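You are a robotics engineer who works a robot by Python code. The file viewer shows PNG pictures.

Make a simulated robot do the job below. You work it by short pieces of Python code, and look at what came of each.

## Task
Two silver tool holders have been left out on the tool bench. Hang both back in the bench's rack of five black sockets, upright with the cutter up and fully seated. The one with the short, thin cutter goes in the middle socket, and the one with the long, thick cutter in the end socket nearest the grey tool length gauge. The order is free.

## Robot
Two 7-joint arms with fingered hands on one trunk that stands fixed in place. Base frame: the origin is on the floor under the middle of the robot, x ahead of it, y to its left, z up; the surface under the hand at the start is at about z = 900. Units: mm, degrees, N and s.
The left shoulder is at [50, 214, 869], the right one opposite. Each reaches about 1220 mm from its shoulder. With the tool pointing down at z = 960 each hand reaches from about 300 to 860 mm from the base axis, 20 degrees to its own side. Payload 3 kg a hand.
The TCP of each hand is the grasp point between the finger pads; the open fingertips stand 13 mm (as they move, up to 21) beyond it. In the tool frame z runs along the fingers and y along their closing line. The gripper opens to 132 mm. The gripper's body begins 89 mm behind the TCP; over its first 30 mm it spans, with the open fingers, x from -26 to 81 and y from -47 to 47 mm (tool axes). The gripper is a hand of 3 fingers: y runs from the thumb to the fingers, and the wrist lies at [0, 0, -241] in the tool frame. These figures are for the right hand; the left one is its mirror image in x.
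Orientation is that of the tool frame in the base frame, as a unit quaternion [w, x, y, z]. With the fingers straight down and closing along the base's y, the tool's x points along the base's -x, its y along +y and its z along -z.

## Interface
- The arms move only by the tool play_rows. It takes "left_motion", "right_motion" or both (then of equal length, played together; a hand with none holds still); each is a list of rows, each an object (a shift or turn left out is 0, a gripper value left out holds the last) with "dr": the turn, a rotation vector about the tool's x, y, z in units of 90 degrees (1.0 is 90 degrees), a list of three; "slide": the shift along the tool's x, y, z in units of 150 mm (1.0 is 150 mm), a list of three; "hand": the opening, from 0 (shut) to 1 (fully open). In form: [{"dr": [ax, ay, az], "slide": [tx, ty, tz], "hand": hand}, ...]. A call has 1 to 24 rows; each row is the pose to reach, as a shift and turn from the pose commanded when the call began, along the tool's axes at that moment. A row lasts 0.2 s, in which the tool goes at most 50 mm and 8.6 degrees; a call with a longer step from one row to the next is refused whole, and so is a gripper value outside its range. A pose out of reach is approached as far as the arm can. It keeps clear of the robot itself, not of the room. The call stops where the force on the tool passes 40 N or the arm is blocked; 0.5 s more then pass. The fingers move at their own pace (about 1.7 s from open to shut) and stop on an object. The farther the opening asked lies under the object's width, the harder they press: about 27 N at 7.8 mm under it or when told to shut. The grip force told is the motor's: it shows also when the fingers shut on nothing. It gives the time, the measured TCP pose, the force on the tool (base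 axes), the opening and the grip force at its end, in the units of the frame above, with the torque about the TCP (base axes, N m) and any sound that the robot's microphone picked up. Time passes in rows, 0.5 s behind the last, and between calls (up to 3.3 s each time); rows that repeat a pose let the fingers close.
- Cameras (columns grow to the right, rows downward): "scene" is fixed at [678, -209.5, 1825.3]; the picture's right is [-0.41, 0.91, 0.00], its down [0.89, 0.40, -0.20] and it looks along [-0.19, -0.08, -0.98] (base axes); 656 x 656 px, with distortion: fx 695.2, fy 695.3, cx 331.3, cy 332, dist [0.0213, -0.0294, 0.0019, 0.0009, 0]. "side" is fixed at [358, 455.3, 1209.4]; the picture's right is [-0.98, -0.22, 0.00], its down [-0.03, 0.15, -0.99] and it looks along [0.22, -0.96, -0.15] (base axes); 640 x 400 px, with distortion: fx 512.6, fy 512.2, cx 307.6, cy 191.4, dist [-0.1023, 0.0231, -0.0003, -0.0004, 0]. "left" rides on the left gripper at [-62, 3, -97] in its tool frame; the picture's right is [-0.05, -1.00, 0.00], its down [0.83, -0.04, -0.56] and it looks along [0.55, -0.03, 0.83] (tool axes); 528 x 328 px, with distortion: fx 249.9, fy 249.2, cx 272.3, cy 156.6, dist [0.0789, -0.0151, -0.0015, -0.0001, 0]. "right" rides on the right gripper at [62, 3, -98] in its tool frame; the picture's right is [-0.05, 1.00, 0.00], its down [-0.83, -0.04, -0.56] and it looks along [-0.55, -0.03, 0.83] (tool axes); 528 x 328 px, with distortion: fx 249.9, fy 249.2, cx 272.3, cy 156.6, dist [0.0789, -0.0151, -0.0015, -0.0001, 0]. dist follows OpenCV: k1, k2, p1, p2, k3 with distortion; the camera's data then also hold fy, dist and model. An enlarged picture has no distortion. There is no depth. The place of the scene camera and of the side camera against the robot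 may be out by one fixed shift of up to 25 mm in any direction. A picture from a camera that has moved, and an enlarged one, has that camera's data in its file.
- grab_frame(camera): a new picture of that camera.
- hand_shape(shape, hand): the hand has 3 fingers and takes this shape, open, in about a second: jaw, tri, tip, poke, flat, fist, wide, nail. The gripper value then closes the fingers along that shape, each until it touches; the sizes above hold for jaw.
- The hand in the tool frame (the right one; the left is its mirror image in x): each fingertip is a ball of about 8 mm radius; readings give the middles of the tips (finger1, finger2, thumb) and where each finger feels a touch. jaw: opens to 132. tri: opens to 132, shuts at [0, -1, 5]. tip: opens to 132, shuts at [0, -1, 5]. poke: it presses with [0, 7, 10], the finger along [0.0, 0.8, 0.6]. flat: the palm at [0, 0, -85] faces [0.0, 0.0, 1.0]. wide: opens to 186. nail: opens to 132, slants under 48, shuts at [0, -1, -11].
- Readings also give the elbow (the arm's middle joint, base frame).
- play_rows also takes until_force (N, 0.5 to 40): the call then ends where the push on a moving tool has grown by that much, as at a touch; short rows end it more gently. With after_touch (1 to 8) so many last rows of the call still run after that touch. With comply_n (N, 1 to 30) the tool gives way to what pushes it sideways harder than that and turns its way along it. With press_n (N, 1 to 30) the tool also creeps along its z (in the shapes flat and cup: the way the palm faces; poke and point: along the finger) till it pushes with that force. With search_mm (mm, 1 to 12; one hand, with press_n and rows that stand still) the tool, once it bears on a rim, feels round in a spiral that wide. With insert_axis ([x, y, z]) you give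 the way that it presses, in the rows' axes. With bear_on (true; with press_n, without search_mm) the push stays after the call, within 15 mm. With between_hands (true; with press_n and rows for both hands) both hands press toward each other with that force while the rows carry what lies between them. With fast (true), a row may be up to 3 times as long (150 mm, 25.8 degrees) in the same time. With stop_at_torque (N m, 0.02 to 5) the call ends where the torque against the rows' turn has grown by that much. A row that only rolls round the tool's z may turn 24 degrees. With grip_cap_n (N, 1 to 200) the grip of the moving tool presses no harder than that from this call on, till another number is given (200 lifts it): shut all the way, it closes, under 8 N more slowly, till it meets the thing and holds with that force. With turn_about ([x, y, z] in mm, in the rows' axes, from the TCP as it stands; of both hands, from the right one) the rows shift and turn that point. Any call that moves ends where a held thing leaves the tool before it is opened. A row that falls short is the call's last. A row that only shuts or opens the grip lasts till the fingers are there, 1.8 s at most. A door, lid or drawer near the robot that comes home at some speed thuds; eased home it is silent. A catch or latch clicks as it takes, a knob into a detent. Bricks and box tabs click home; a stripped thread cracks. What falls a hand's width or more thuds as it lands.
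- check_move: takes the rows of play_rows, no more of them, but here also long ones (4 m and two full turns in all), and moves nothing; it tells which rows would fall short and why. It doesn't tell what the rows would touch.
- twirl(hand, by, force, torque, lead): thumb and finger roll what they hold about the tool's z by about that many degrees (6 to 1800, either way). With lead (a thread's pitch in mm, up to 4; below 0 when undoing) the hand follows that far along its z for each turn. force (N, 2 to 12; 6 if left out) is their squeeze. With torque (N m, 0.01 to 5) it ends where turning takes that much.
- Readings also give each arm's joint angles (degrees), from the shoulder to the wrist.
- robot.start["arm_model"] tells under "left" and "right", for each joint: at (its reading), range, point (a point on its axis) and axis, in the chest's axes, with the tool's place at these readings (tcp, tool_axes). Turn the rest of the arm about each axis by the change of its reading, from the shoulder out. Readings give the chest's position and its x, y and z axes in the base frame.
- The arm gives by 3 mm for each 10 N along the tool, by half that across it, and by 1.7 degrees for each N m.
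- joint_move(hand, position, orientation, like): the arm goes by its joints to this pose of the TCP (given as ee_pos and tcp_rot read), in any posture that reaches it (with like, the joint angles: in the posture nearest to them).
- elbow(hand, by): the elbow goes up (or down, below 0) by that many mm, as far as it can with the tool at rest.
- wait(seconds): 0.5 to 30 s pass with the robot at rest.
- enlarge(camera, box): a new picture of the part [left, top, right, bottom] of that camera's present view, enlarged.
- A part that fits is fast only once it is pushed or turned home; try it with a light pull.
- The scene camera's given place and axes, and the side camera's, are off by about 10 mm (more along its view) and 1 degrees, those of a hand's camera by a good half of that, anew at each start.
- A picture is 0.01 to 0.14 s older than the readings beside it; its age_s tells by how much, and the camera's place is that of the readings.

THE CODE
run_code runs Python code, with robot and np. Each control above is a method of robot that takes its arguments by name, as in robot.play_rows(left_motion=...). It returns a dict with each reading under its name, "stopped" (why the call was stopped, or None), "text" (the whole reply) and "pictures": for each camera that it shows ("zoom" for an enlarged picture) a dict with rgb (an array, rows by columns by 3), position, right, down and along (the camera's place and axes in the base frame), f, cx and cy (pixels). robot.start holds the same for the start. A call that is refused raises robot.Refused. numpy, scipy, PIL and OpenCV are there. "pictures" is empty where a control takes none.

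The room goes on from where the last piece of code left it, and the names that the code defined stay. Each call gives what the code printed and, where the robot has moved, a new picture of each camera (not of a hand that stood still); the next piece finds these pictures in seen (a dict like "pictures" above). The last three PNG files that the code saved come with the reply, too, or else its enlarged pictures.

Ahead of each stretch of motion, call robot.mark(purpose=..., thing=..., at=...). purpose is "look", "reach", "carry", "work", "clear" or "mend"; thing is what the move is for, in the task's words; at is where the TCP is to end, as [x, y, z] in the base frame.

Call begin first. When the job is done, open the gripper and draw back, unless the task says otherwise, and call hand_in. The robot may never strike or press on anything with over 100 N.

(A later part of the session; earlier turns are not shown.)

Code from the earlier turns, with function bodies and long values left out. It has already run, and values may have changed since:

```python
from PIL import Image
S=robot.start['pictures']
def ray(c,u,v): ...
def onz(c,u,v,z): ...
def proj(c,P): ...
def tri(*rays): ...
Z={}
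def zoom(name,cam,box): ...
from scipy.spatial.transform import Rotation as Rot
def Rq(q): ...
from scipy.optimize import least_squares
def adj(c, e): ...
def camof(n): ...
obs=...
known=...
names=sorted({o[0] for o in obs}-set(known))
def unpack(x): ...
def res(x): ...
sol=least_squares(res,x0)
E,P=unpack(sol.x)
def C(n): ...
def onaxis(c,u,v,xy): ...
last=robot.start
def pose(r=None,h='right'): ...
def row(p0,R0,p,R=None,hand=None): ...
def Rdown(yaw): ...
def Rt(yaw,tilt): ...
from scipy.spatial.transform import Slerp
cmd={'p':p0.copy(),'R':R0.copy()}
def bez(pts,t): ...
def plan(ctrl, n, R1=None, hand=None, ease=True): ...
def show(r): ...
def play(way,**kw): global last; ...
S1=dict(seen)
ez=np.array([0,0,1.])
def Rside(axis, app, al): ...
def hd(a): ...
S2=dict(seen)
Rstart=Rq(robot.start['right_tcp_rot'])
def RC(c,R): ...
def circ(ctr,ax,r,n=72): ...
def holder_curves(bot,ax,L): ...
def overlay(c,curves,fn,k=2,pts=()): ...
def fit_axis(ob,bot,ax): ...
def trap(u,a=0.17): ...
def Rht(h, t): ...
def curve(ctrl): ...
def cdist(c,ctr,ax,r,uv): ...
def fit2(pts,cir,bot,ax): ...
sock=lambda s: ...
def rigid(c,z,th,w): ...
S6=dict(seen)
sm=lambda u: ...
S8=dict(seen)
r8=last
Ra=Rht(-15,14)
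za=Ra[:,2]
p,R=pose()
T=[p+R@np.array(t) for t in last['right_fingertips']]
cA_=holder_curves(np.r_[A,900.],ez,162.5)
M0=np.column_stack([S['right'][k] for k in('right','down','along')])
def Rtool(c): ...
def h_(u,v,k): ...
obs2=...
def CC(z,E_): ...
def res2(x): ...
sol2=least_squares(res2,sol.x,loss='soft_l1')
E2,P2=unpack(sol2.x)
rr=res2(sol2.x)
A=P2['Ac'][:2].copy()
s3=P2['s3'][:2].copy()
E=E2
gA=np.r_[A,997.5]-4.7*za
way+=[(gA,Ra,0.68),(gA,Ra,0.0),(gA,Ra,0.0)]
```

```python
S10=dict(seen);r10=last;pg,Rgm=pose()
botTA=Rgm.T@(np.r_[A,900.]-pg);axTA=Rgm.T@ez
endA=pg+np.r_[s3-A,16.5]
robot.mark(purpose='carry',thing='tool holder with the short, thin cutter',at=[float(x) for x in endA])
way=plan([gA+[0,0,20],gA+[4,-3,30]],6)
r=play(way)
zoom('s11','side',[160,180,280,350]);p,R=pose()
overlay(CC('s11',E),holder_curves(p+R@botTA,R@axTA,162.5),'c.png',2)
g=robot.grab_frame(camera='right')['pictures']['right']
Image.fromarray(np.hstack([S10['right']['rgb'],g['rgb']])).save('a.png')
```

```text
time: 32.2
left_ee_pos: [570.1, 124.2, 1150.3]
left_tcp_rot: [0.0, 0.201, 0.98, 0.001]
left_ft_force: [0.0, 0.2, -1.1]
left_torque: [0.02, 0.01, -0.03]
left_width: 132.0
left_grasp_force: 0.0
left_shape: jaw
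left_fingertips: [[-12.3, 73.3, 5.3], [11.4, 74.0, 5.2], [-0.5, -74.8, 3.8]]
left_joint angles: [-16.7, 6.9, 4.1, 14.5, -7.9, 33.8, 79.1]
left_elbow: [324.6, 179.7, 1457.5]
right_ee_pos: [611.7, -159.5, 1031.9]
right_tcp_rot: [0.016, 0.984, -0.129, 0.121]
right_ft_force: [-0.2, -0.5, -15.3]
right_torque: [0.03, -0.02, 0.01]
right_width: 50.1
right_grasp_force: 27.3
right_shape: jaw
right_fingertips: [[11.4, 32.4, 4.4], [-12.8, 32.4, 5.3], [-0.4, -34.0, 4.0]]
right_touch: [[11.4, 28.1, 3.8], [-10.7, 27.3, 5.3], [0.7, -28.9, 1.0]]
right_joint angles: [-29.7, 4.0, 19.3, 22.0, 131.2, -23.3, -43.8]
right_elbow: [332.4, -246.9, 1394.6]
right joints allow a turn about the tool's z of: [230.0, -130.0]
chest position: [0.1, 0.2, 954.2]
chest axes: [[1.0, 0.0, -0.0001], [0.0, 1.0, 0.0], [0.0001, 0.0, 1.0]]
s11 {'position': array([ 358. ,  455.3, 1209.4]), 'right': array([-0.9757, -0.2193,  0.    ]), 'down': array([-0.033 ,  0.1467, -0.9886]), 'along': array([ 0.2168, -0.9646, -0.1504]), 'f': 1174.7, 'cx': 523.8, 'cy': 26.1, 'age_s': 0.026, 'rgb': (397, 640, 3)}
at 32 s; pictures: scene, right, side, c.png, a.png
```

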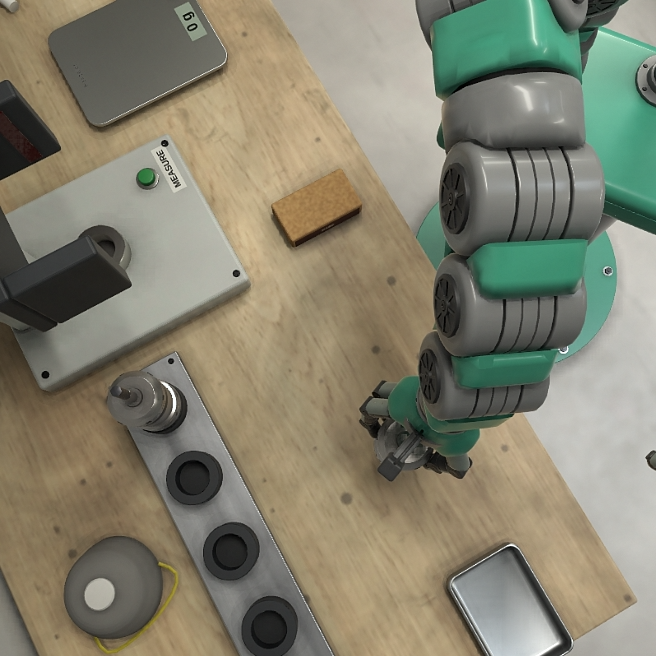

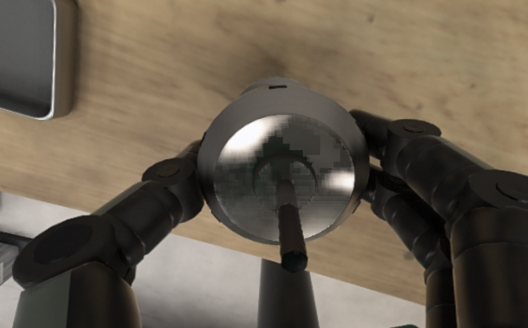

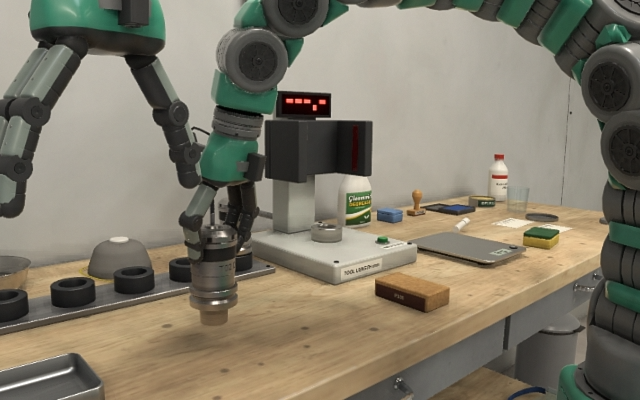

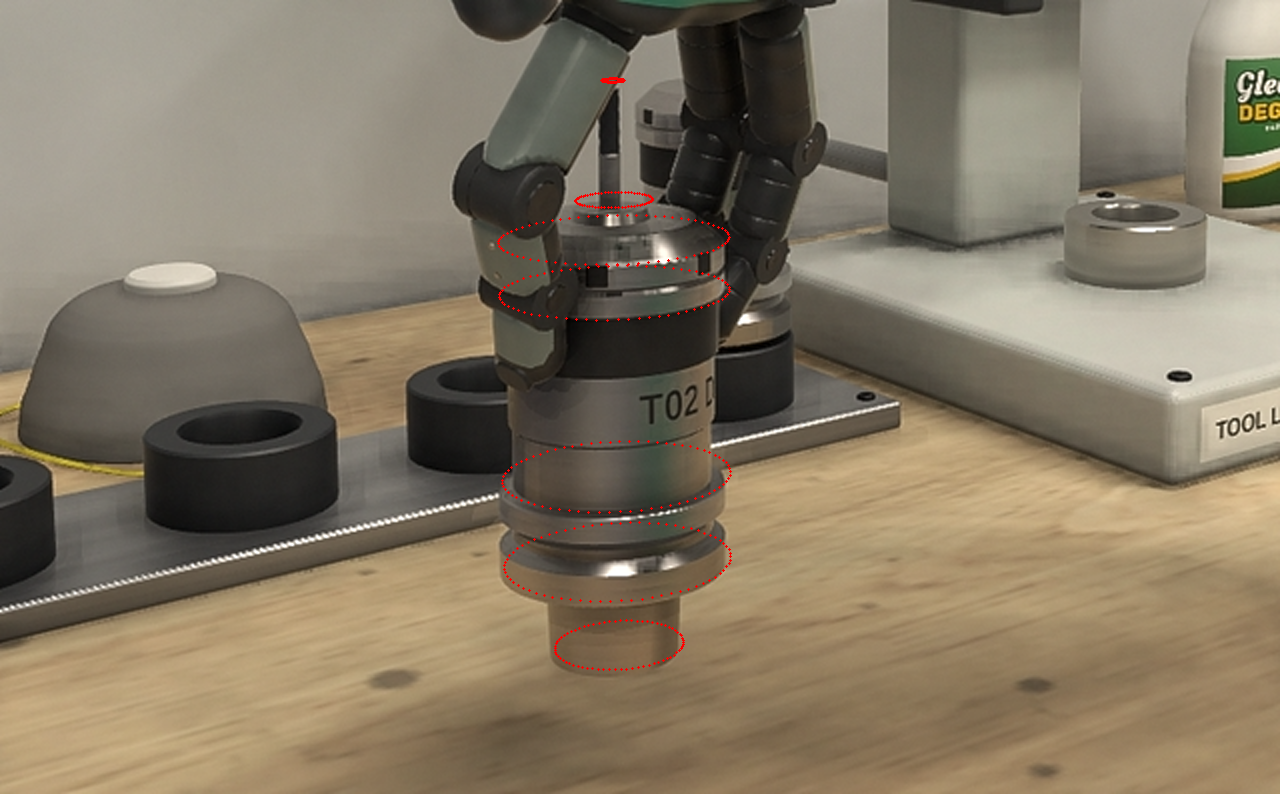

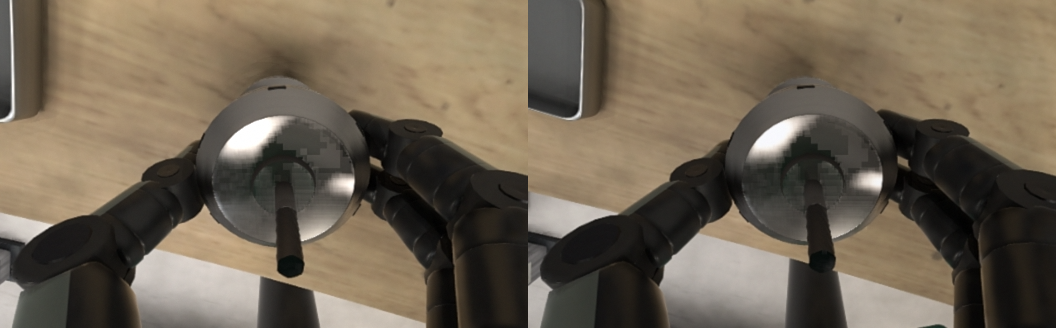

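```python
S11=dict(seen)
hovA=np.r_[s3,957.]-Ra@botTA;print(hovA)
way=plan([cmd['p']+[25,-17,32],hovA+[-60,40,10],hovA],15)
print(np.array([w[0]+Ra@botTA for w in way]).round())
print(robot.check_move(right_motion=[row(cmd['p'],cmd['R'],*w) for w in way])['text'].split('\n')[0])
r=play(way)
zoom('s12','side',[80,170,190,310]);zoom('c12','scene',[150,470,310,630]);p,R=pose()
overlay(CC('s12',E),holder_curves(p+R@botTA,R@axTA,162.5)+sock(s3),'c.png',2)
overlay(CC('c12',E),holder_curves(p+R@botTA,R@axTA,162.5)+sock(s3),'b.png',1.6)
g=robot.grab_frame(camera='right')['pictures']['right'];Z['r12']=g
overlay(CC('r12',E),holder_curves(p+R@botTA,R@axTA,162.5)+sock(s3)+sock(P2['s2'][:2])+sock(P2['s4'][:2]),'a.png',2.5)
```

```text
[ 812.10931666 -295.68628729 1055.99935945]
[[ 615. -160.  935.]
 [ 621. -164.  940.]
 [ 631. -171.  946.]
 [ 645. -181.  951.]
 [ 662. -192.  956.]
 [ 681. -205.  959.]
 [ 701. -219.  961.]
 [ 721. -233.  962.]
 [ 741. -247.  962.]
 [ 760. -260.  962.]
 [ 777. -271.  961.]
 [ 792. -281.  960.]
 [ 803. -289.  958.]
 [ 810. -294.  957.]
 [ 813. -295.  957.]]
every row is in reach
time: 35.6
left_ee_pos: [570.2, 124.0, 1150.2]
left_tcp_rot: [0.0, 0.201, 0.98, 0.001]
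left_ft_force: [-0.6, 0.0, 0.8]
left_torque: [0.02, -0.01, -0.01]
left_width: 132.0
left_grasp_force: 0.2
left_shape: jaw
left_fingertips: [[-12.3, 73.3, 5.3], [11.4, 74.0, 5.2], [-0.5, -74.8, 3.8]]
left_joint angles: [-16.7, 6.9, 4.1, 14.5, -7.9, 33.8, 79.1]
left_elbow: [324.6, 179.7, 1457.5]
right_ee_pos: [812.3, -296.3, 1055.4]
right_tcp_rot: [0.017, 0.984, -0.129, 0.121]
right_ft_force: [-0.5, -0.6, -14.6]
right_torque: [0.02, 0.04, -0.02]
right_width: 49.7
right_grasp_force: 27.3
right_shape: jaw
right_fingertips: [[11.8, 32.4, 5.3], [-12.8, 32.4, 5.3], [-0.4, -34.0, 4.0]]
right_touch: [[10.8, 29.1, 2.8], [-10.5, 27.1, 4.9], [0.5, -28.9, 0.5]]
right_joint angles: [-25.2, 19.4, 17.4, 0.2, 160.1, -33.7, -89.1]
right_elbow: [507.5, -215.3, 1291.0]
right joints allow a turn about the tool's z of: [260.0, -80.0]
chest position: [0.2, 0.1, 954.2]
chest axes: [[1.0, 0.0, -0.0002], [0.0, 1.0, 0.0001], [0.0002, -0.0001, 1.0]]
s12 {'position': array([ 358. ,  455.3, 1209.4]), 'right': array([-0.9757, -0.2193,  0.    ]), 'down': array([-0.033 ,  0.1467, -0.9886]), 'along': array([ 0.2168, -0.9646, -0.1504]), 'f': 1416.2, 'cx': 805.7, 'cy': 60.2, 'age_s': 0.031, 'rgb': (397, 640, 3)}
c12 {'position': array([ 678. , -209.5, 1825.3]), 'right': array([-0.4093,  0.9124,  0.    ]), 'down': array([ 0.8934,  0.4008, -0.203 ]), 'along': array([-0.1852, -0.0831, -0.9792]), 'f': 2856.0, 'cx': 743.3, 'cy': -563.5, 'age_s': 0.025, 'rgb': (656, 656, 3)}
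at 36 s; pictures: scene, right, side, c.png, b.png, a.png
```

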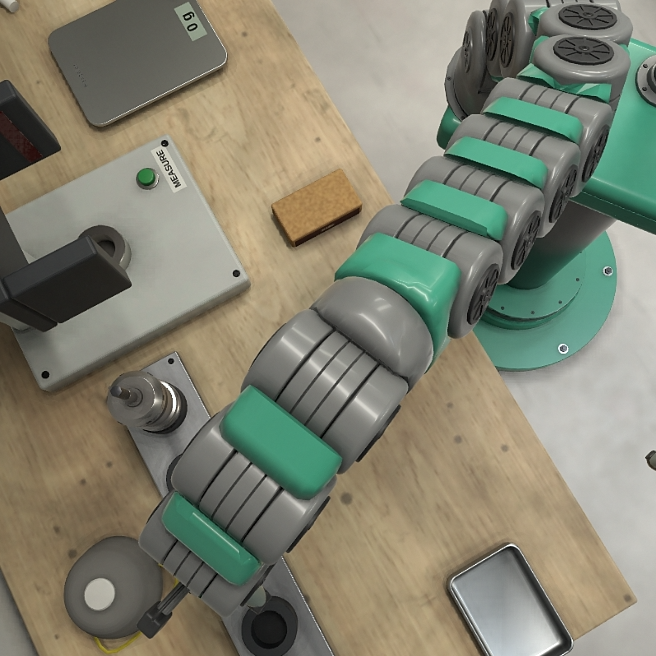

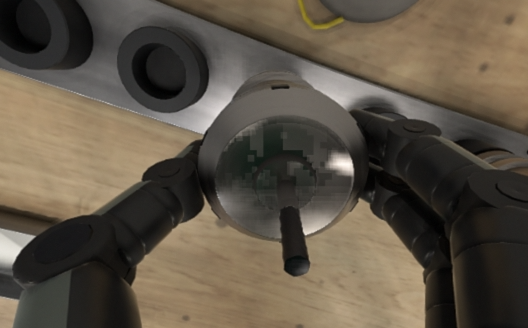

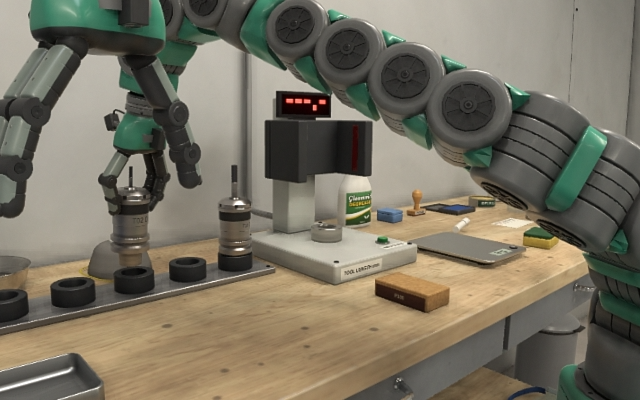

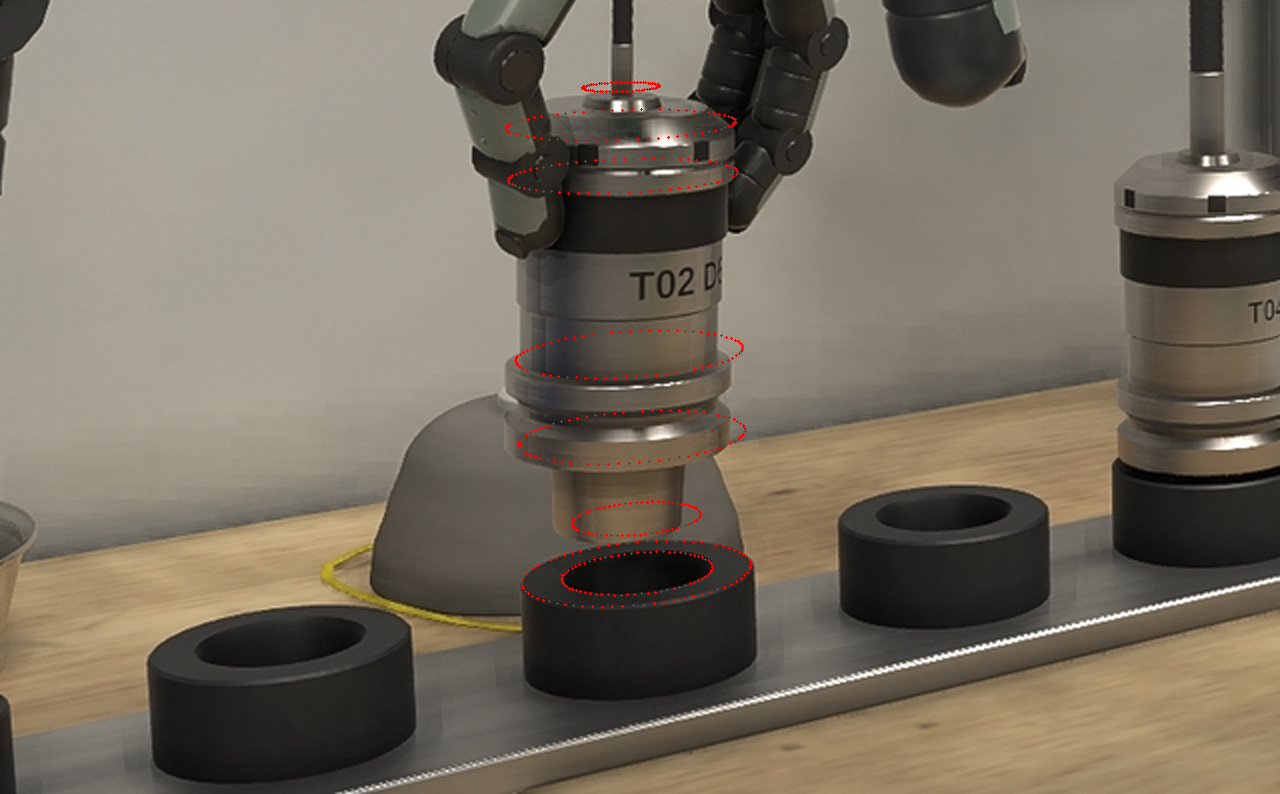

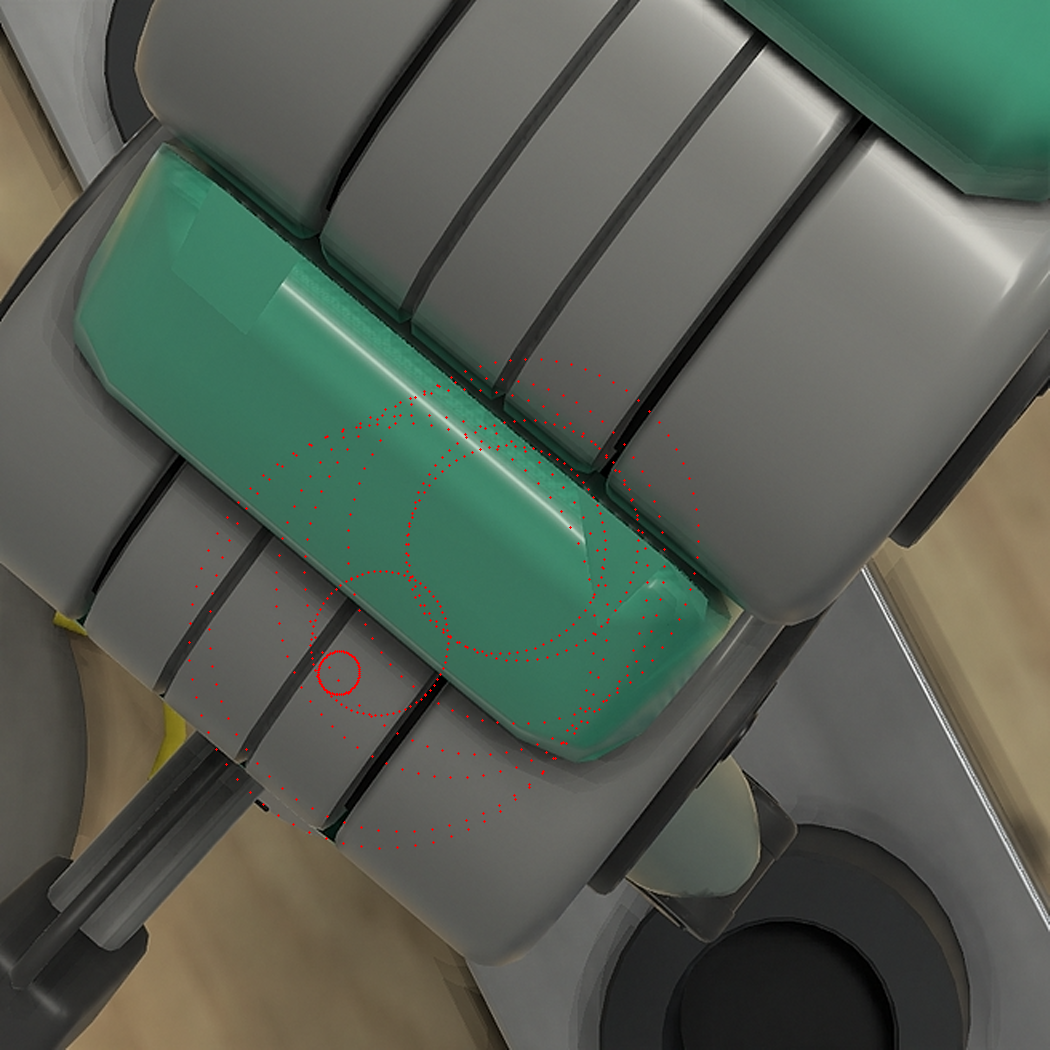

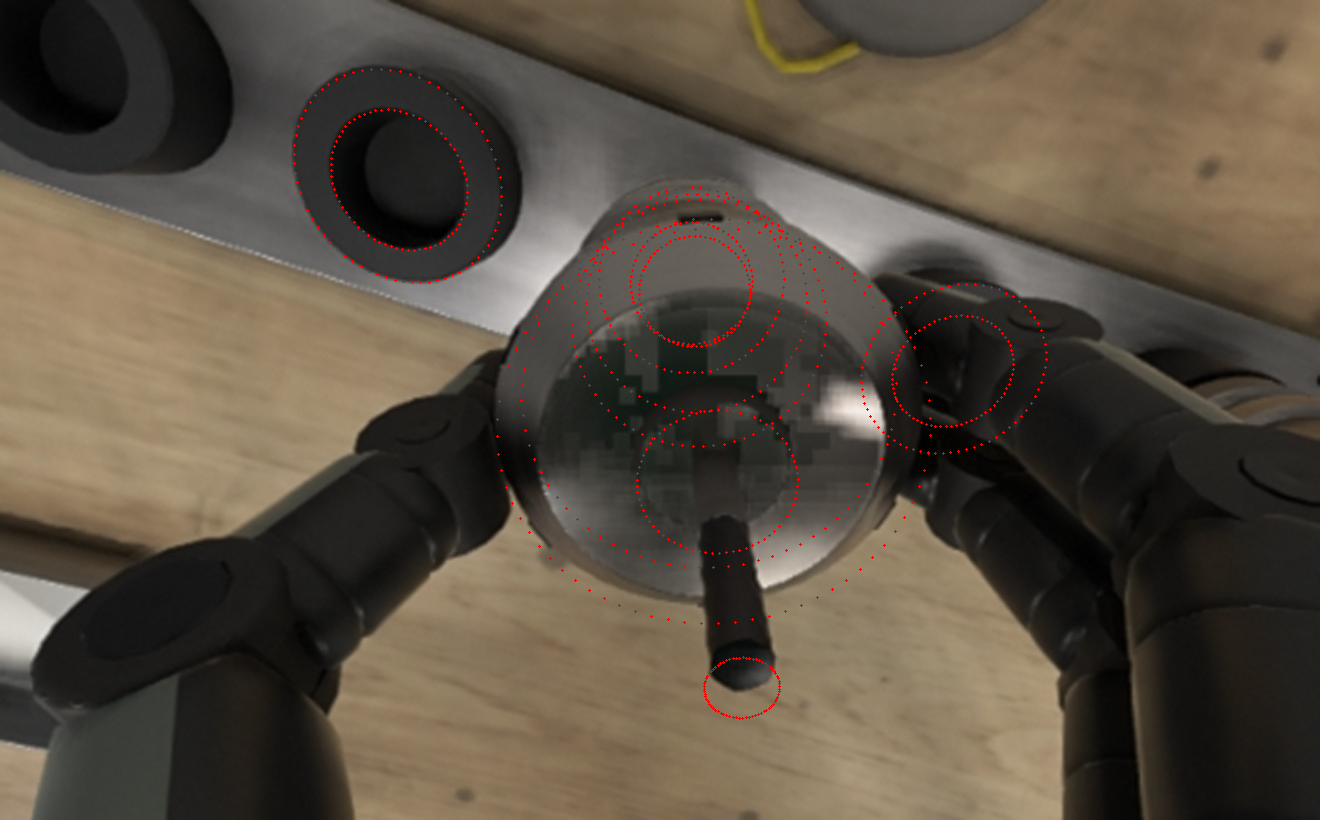

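```python
S12=dict(seen)
zoom('r12z','right',[185,55,385,290]);zoom('s12z','side',[95,215,175,300])
im=Z['r12z']['rgb'];im=(255*(im/255.)**0.7).astype(np.uint8)
Image.fromarray(im).resize((528*3,328*3),Image.LANCZOS).crop((400,0,1200,984)).save('a.png')
Image.fromarray(Z['s12z']['rgb']).resize((1280,794),Image.LANCZOS).save('b.png')
cr=lambda g:Image.fromarray((255*(g/255.)**0.7).astype(np.uint8)).crop((185,55,385,290)).resize((800,940),Image.LANCZOS)
w=Image.new('RGB',(1600,940));w.paste(cr(S10['right']['rgb']),(0,0));w.paste(cr(Z['r12']['rgb']),(800,0));w.save('c.png')
```

```text
r12z {'position': array([ 847.6, -308.4, 1163.7]), 'right': array([-0.3081, -0.9512, -0.0096]), 'down': array([-0.8965,  0.287 ,  0.3374]), 'along': array([-0.3182,  0.1126, -0.9413]), 'f': 354.1, 'cx': 246.5, 'cy': 142.2, 'age_s': 0.035, 'rgb': (328, 528, 3)}
s12z {'position': array([ 358. ,  455.3, 1209.4]), 'right': array([-0.9757, -0.2193,  0.    ]), 'down': array([-0.033 ,  0.1467, -0.9886]), 'along': array([ 0.2168, -0.9646, -0.1504]), 'f': 2330.0, 'cx': 1117.2, 'cy': -108.4, 'age_s': 0.031, 'rgb': (397, 640, 3)}
at 36 s; pictures: a.png, b.png, c.png
```

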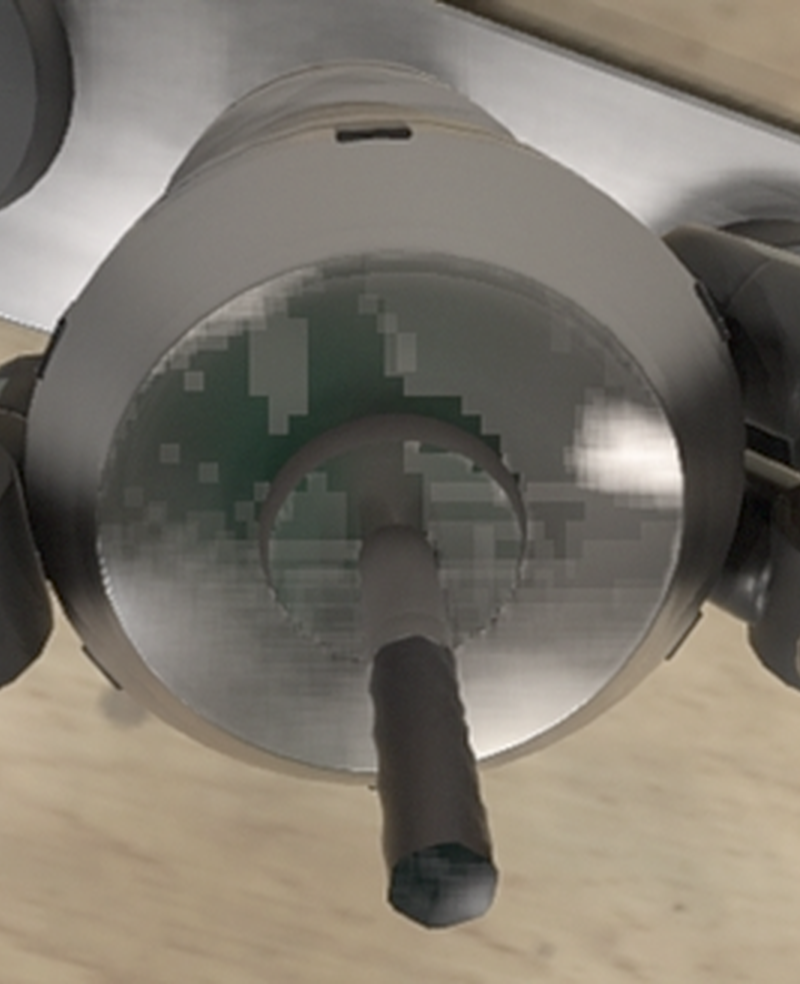

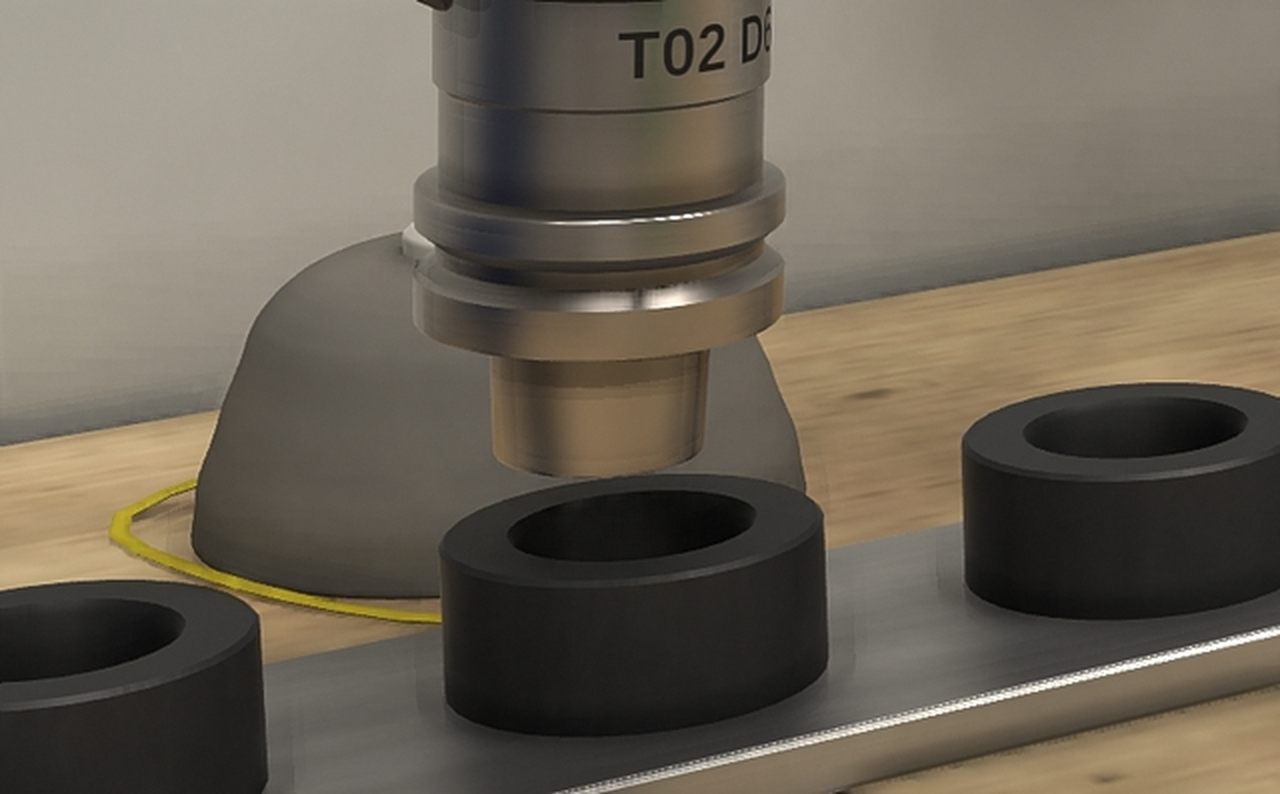

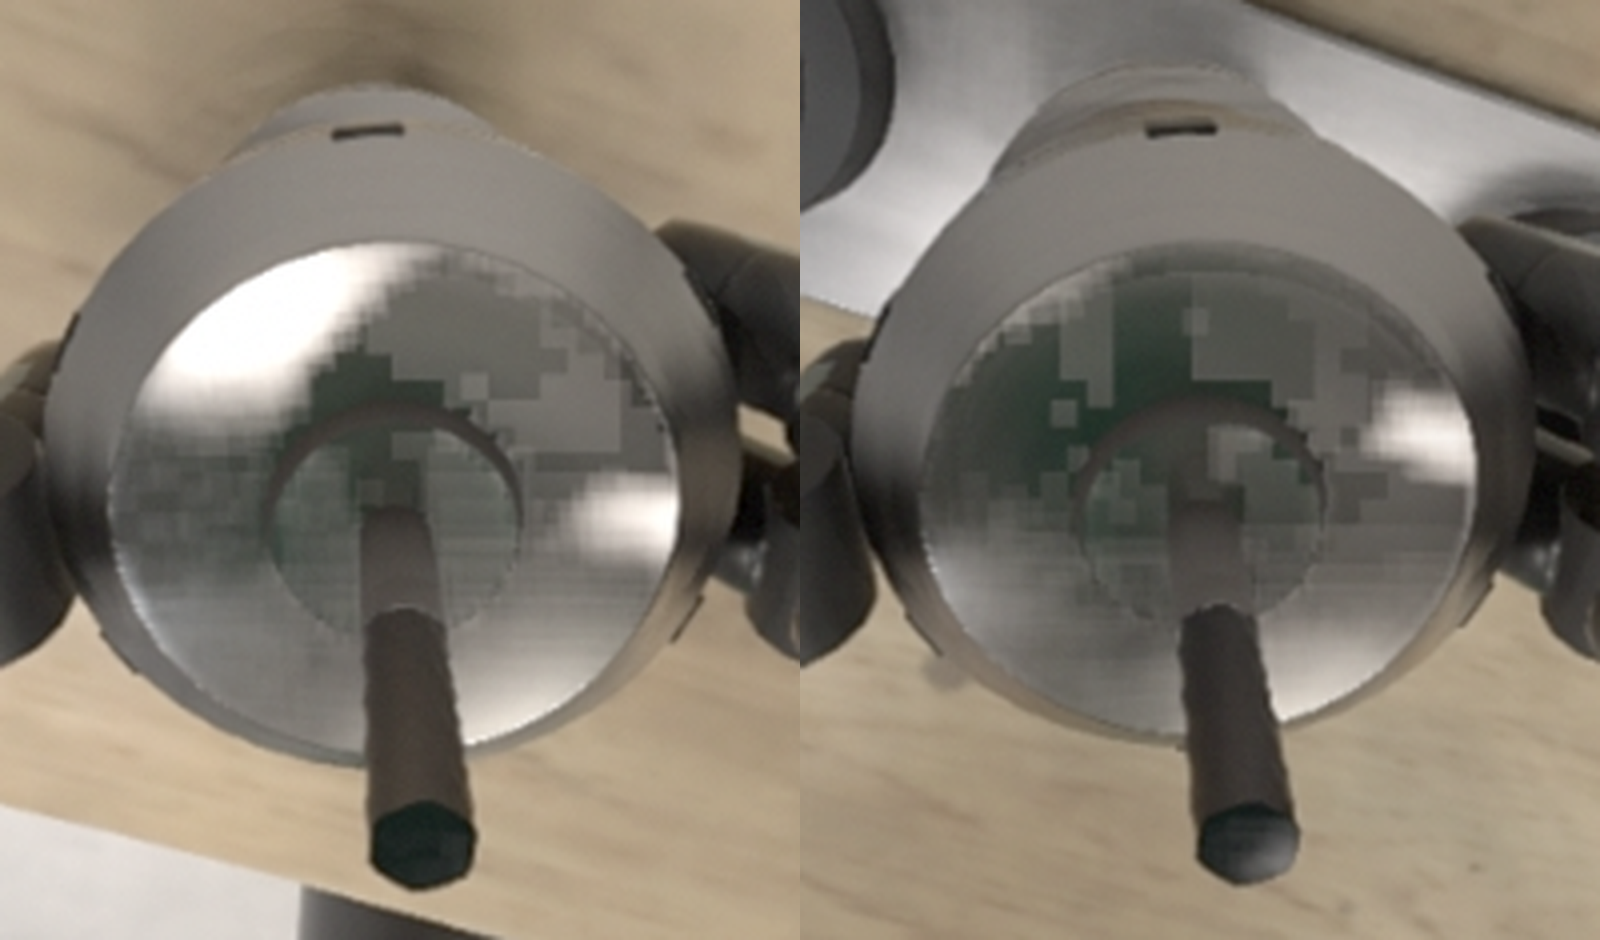

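```python
Z['r10']=S10['right']
rw=lambda u,v:((u+.5)/4-.5+185,(v+.5)/4-.5+55)
F0=dict(tip=(423,845),top=[(390,240),(110,510),(680,500),(250,715),(560,715)],nut=[(46,440),(742,440),(300,760)],fl=[(375,85),(290,105),(470,108)])
F1=dict(tip=(449,843),top=[(400,242),(122,500),(678,490),(262,703),(555,706)],nut=[(53,440),(735,435),(310,738)],fl=[(370,62),(280,85),(455,85)])
def feats(c,F):
    return [(c,162.3,*rw(*F['tip']),.5)],[(c,h,rr,*rw(*q),s) for key,h,rr,s in[('top',126.5,23.8,.7),('nut',119.5,31.5,.7),('fl',33,31.5,.7)] for q in F[key]]
a0,b0=feats(CC('r10',E),F0);bo0,ax0=fit2(a0,b0,np.r_[A,900.],ez);print('on bench',bo0-np.r_[A,900],ax0)
p,R=pose();a1,b1=feats(CC('r12',E),F1);bo1,ax1=fit2(a1,b1,p+R@botTA,R@axTA);print('now hand only',bo1-np.r_[s3,940],ax1,'corrected',bo1-np.r_[s3,940]-(bo0-np.r_[A,900]),ax1-ax0+ez)
sz=CC('s12z',E)
sp=[(sz,0,*h_(598,447,2),1),(sz,25.5,*h_(598,310,2),1),(CC('s12',E),129.5,*h_(623,98,2),1)]
bo2,ax2=fit2(a1+sp,b1,bo1,ax1);print('both',bo2-np.r_[s3,940],ax2)
print('socket in side',proj(sz,np.r_[s3,940.4])*2+.5)
# socket 4 and 5 in the hand camera
print(onz(CC('r12',E),*h_(399,180,2.5),940.4)-P2['s4'])
```

```text
res [-0.1 -0.3  1.1  0.9 -0.6 -1.6  2.4 -0.7 -1.5 -0.2 -0.4  0.1  0.2  0. ]
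on bench [-0.86891712 -1.63288293  1.2895708 ] [9.64309019e-04 1.07930308e-02 9.99941289e-01]
res [-0.2 -0.3  1.2  0.7 -0.7 -1.6  4.  -0.1 -2.1 -1.8  0.1 -0.3 -0.1 -0. ]
now hand only [ 6.42875978 -0.5696845  13.75340231] [-0.04230566 -0.00697666  0.99908036] corrected [ 7.2976769   1.06319843 12.46383152] [-0.04326997 -0.01776969  0.99913907]
res [-0.2  0.   0.1  1.1  0.3  1.  -2.1 -2.   1.3  0.9 -0.8 -1.5  3.9  0.
 -2.2 -1.7 -0.1 -0.4 -0.4  0. ]
both [ 6.50526315 -0.70274692 13.74968811] [-0.04307724 -0.00609188  0.99905317]
socket in side [631.4689611  524.49429104]
[ 0.73900171 -0.28368548 -0.06507512]
at 36 s; pictures: none, as the robot has not moved
```

```python
pm,Rm=pose();bo=np.r_[s3+[6.4,-0.2],953.3];bT=Rm.T@(bo-pm)
kx=np.cross(ax2,ez);kx/=np.linalg.norm(kx)
way=[];n=12
for i in range(1,n+1):
    a_=sm(i/4);z=np.interp(i,[0,1,2,3,4,12],[953.3,952.5,951,948.5,945,913.5])
    Rn=Rot.from_rotvec(kx*np.radians(2.0*sm(i/10))).as_matrix()@Rm
    b_=np.r_[bo[:2]+(s3-bo[:2])*a_+np.array([-.5,0.2])*a_,z]
    way.append((b_-Rn@bT,Rn,None))
print(robot.check_move(right_motion=[row(cmd['p'],cmd['R'],*w) for w in way])['text'].split('\n')[0])
r=play(way,until_force=10)
p,R=pose();print('bottom',p+R@bT-np.r_[s3,0])
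zoom('s13','side',[85,190,185,305]);Image.fromarray(Z['s13']['rgb']).resize((1280,794),Image.LANCZOS).save('b.png')
```

```text
every row is in reach
time: 38.7
left_ee_pos: [570.1, 124.2, 1150.3]
left_tcp_rot: [0.0, 0.201, 0.98, 0.001]
left_ft_force: [0.0, 0.2, -0.7]
left_torque: [0.02, 0.0, 0.05]
left_width: 132.0
left_grasp_force: 0.0
left_shape: jaw
left_fingertips: [[-12.3, 73.3, 5.3], [11.4, 74.0, 5.2], [-0.5, -74.8, 3.8]]
left_joint angles: [-16.7, 6.9, 4.1, 14.5, -7.9, 33.8, 79.0]
left_elbow: [324.6, 179.7, 1457.5]
right_ee_pos: [808.3, -295.2, 1021.1]
right_tcp_rot: [0.023, 0.986, -0.128, 0.105]
right_ft_force: [1.3, -0.4, -12.7]
right_torque: [-0.05, 0.07, 0.0]
right_width: 49.7
right_grasp_force: 26.6
right_shape: jaw
right_fingertips: [[12.3, 32.1, 4.7], [-12.8, 32.4, 5.3], [-0.4, -34.0, 4.0]]
right_touch: [[11.0, 28.2, 3.2], [-9.9, 27.1, 5.3], [1.6, -29.4, -0.6]]
right_joint angles: [-25.9, 19.0, 18.2, 2.1, 158.5, -31.9, -87.9]
right_elbow: [506.9, -217.3, 1283.5]
right joints allow a turn about the tool's z of: [260.0, -90.0]
chest position: [0.1, 0.1, 954.2]
chest axes: [[1.0, 0.0, -0.0002], [0.0, 1.0, 0.0001], [0.0002, -0.0001, 1.0]]
stopped in row 12 (right hand): the force on the tool changed by as much as was asked; the commanded pose now lies on the row's line, as far along as the tool got
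bottom [-1.02961632e+00  9.98242233e-02  9.18821499e+02]
s13 {'position': array([ 358. ,  455.3, 1209.4]), 'right': array([-0.9757, -0.2193,  0.    ]), 'down': array([-0.033 ,  0.1467, -0.9886]), 'along': array([ 0.2168, -0.9646, -0.1504]), 'f': 1723.8, 'cx': 910.5, 'cy': 4.8, 'age_s': 0.022, 'rgb': (397, 640, 3)}
at 39 s; pictures: scene, right, side, b.png
```

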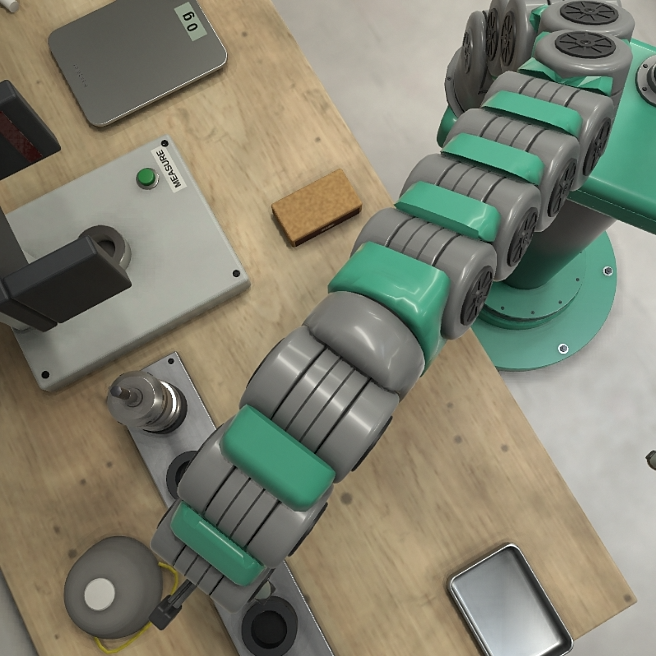

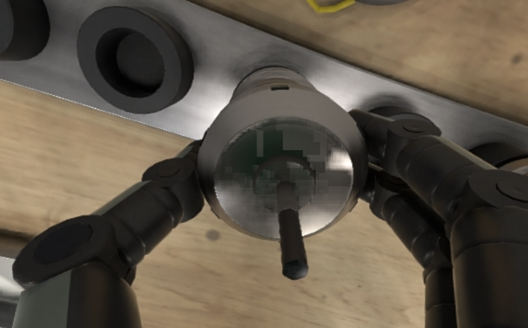

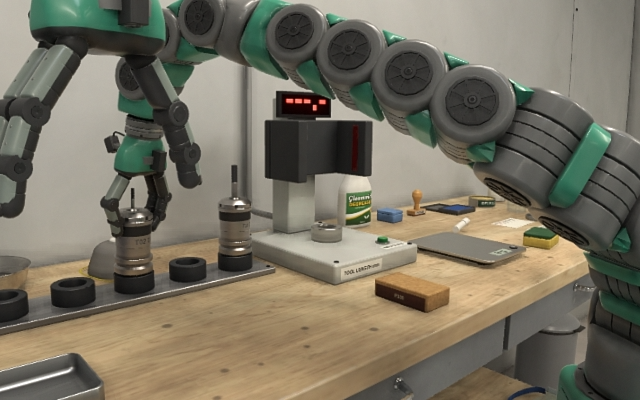

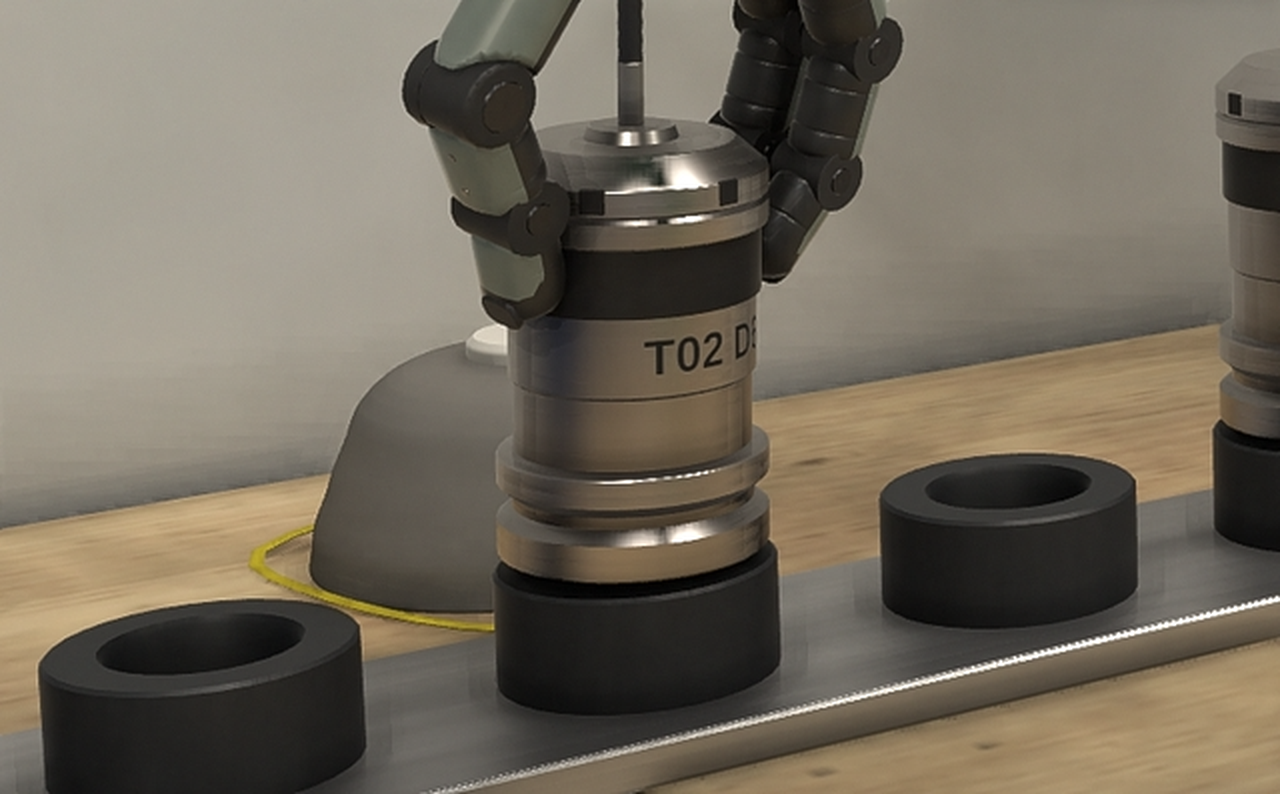

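```python
pc,Rc=cmd['p'].copy(),cmd['R'].copy();dn=pc+[0,0,-3]
fin=np.array([715,-268,1150.]);Rf=Rht(-15,20)
way=[(dn,Rc,None),(dn,Rc,None),(dn,Rc,0.74)]
cv=curve([dn,dn-75*Rc[:,2],dn-110*Rc[:,2]+[-10,3,0],fin]);sl=Slerp([0,1],Rot.from_matrix([Rc,Rf]))
for i in range(1,11): way.append((cv(sm(i/10)),sl(sm(i/10)).as_matrix(),0.74+0.26*sm((i-5)/5)))
ck=robot.check_move(right_motion=[row(cmd['p'],cmd['R'],*w) for w in way])['text'].split('\n')[0];print(ck)
if 'every row' in ck:
    robot.mark(purpose='clear',thing='tool holder with the short, thin cutter',at=[float(x) for x in fin])
    r=play(way)
    zoom('s14','side',[90,150,280,305]);Image.fromarray(Z['s14']['rgb']).resize((1280,794),Image.LANCZOS).save('b.png')
```

```text
every row is in reach
time: 43.2
left_ee_pos: [569.9, 124.2, 1150.4]
left_tcp_rot: [0.0, 0.201, 0.98, 0.001]
left_ft_force: [-0.6, -0.5, -0.4]
left_torque: [0.01, 0.01, -0.01]
left_width: 132.0
left_grasp_force: 0.0
left_shape: jaw
left_fingertips: [[-12.3, 73.3, 5.3], [11.4, 74.0, 5.2], [-0.5, -74.8, 3.8]]
left_joint angles: [-16.7, 6.9, 4.1, 14.5, -7.8, 33.8, 79.0]
left_elbow: [324.6, 179.7, 1457.5]
right_ee_pos: [715.9, -269.0, 1149.6]
right_tcp_rot: [0.022, 0.976, -0.129, 0.172]
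right_ft_force: [0.0, -1.0, -0.4]
right_torque: [0.01, 0.0, -0.02]
right_width: 131.4
right_grasp_force: 0.0
right_shape: jaw
right_fingertips: [[12.3, 74.1, 5.5], [-12.3, 74.4, 5.4], [0.4, -74.9, 3.9]]
right_joint angles: [-27.9, 8.0, 17.5, 11.4, 141.2, -28.2, -71.9]
right_elbow: [371.0, -251.8, 1414.8]
right joints allow a turn about the tool's z of: [240.0, -100.0]
chest position: [-0.0, 0.2, 954.2]
chest axes: [[1.0, 0.0, 0.0], [0.0, 1.0, 0.0], [0.0, 0.0, 1.0]]
s14 {'position': array([ 358. ,  455.3, 1209.4]), 'right': array([-0.9757, -0.2193,  0.    ]), 'down': array([-0.033 ,  0.1467, -0.9886]), 'along': array([ 0.2168, -0.9646, -0.1504]), 'f': 1283.0, 'cx': 633.2, 'cy': 105.4, 'age_s': 0.025, 'rgb': (397, 640, 3)}
at 43 s; pictures: scene, right, side, b.png
```

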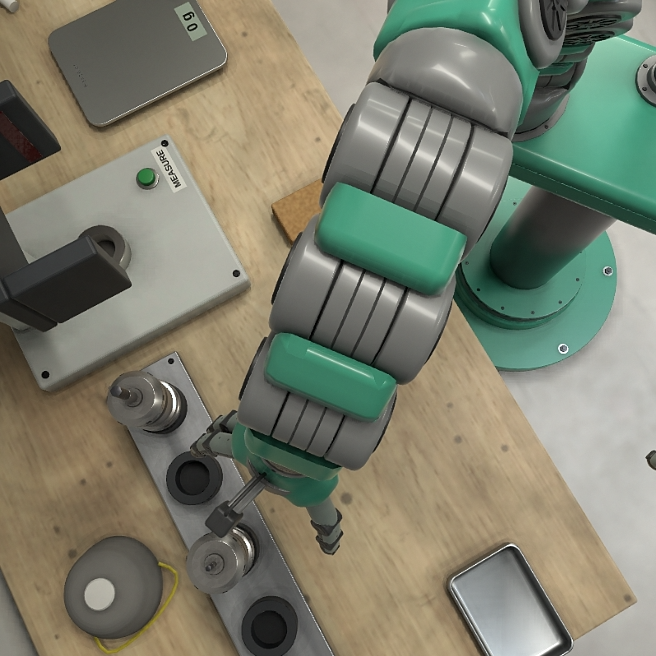

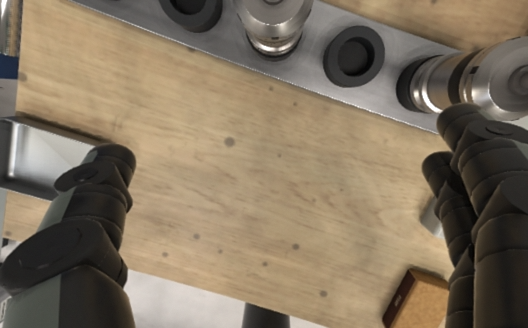

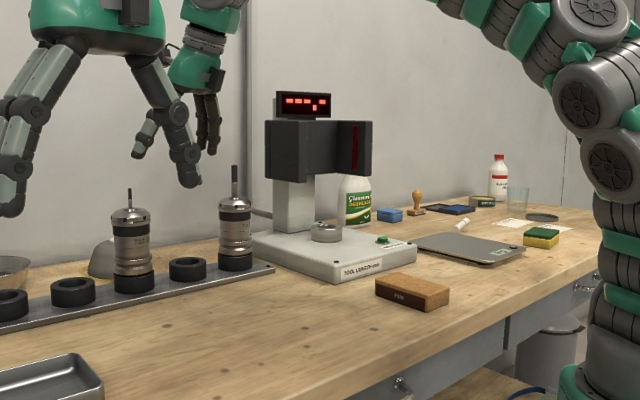

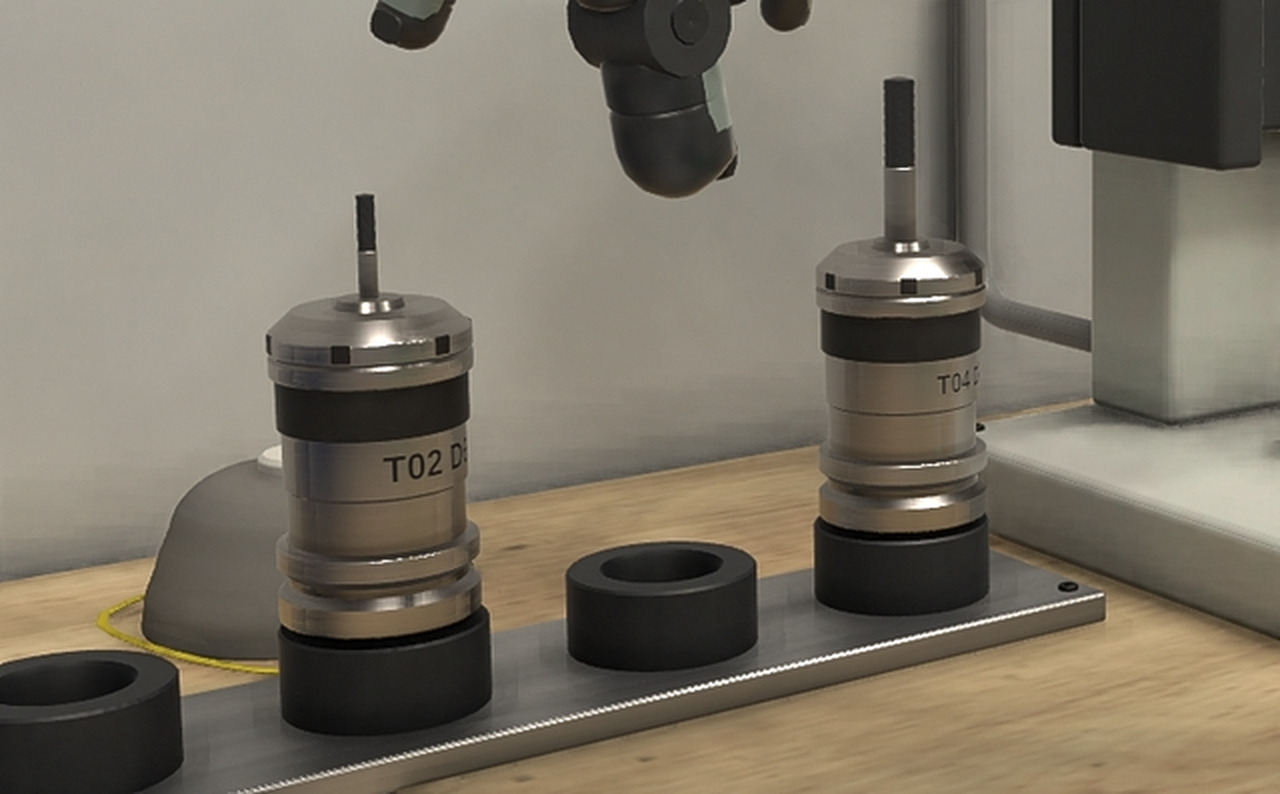

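```python
S14=dict(seen);s=CC('s14',E)
zoom('c14','scene',[90,350,320,656-40])
cs=adj(S14['scene'],E['scene'])
for nm,uv,xy,L in[('short',h_(365,195,2),s3,162.3),('long',h_(899,78,2),P2['s1'][:2],188.8)]:
    print(nm,'tip z, miss',onaxis(s,*uv,xy),'bottom z',onaxis(s,*uv,xy)[0]-L)
print('bore floor',onaxis(CC('cR1',E),294,243,P2['s1'][:2]))
cv_=holder_curves(np.r_[s3,917.],ez,162.3)+holder_curves(np.r_[P2['s1'][:2],917.],ez,188.8)
overlay(s,cv_,'a.png',2);overlay(CC('c14',E),cv_,'b.png',1.6)
Image.fromarray(np.vstack([np.hstack([S['side']['rgb'],S14['side']['rgb']]),np.hstack([S['scene']['rgb'][:,:640],S14['scene']['rgb'][:,:640]])])).save('c.png')
```

```text
c14 {'position': array([ 678. , -209.5, 1825.3]), 'right': array([-0.4093,  0.9124,  0.    ]), 'down': array([ 0.8934,  0.4008, -0.203 ]), 'along': array([-0.1852, -0.0831, -0.9792]), 'f': 1722.6, 'cx': 640.5, 'cy': -44.2, 'age_s': 0.053, 'rgb': (656, 656, 3)}
short tip z, miss (np.float64(1080.8), 0.7) bottom z 918.5
long tip z, miss (np.float64(1107.9), 0.0) bottom z 919.1000000000001
bore floor (np.float64(916.9), 0.3)
at 43 s; pictures: a.png, b.png, c.png
```

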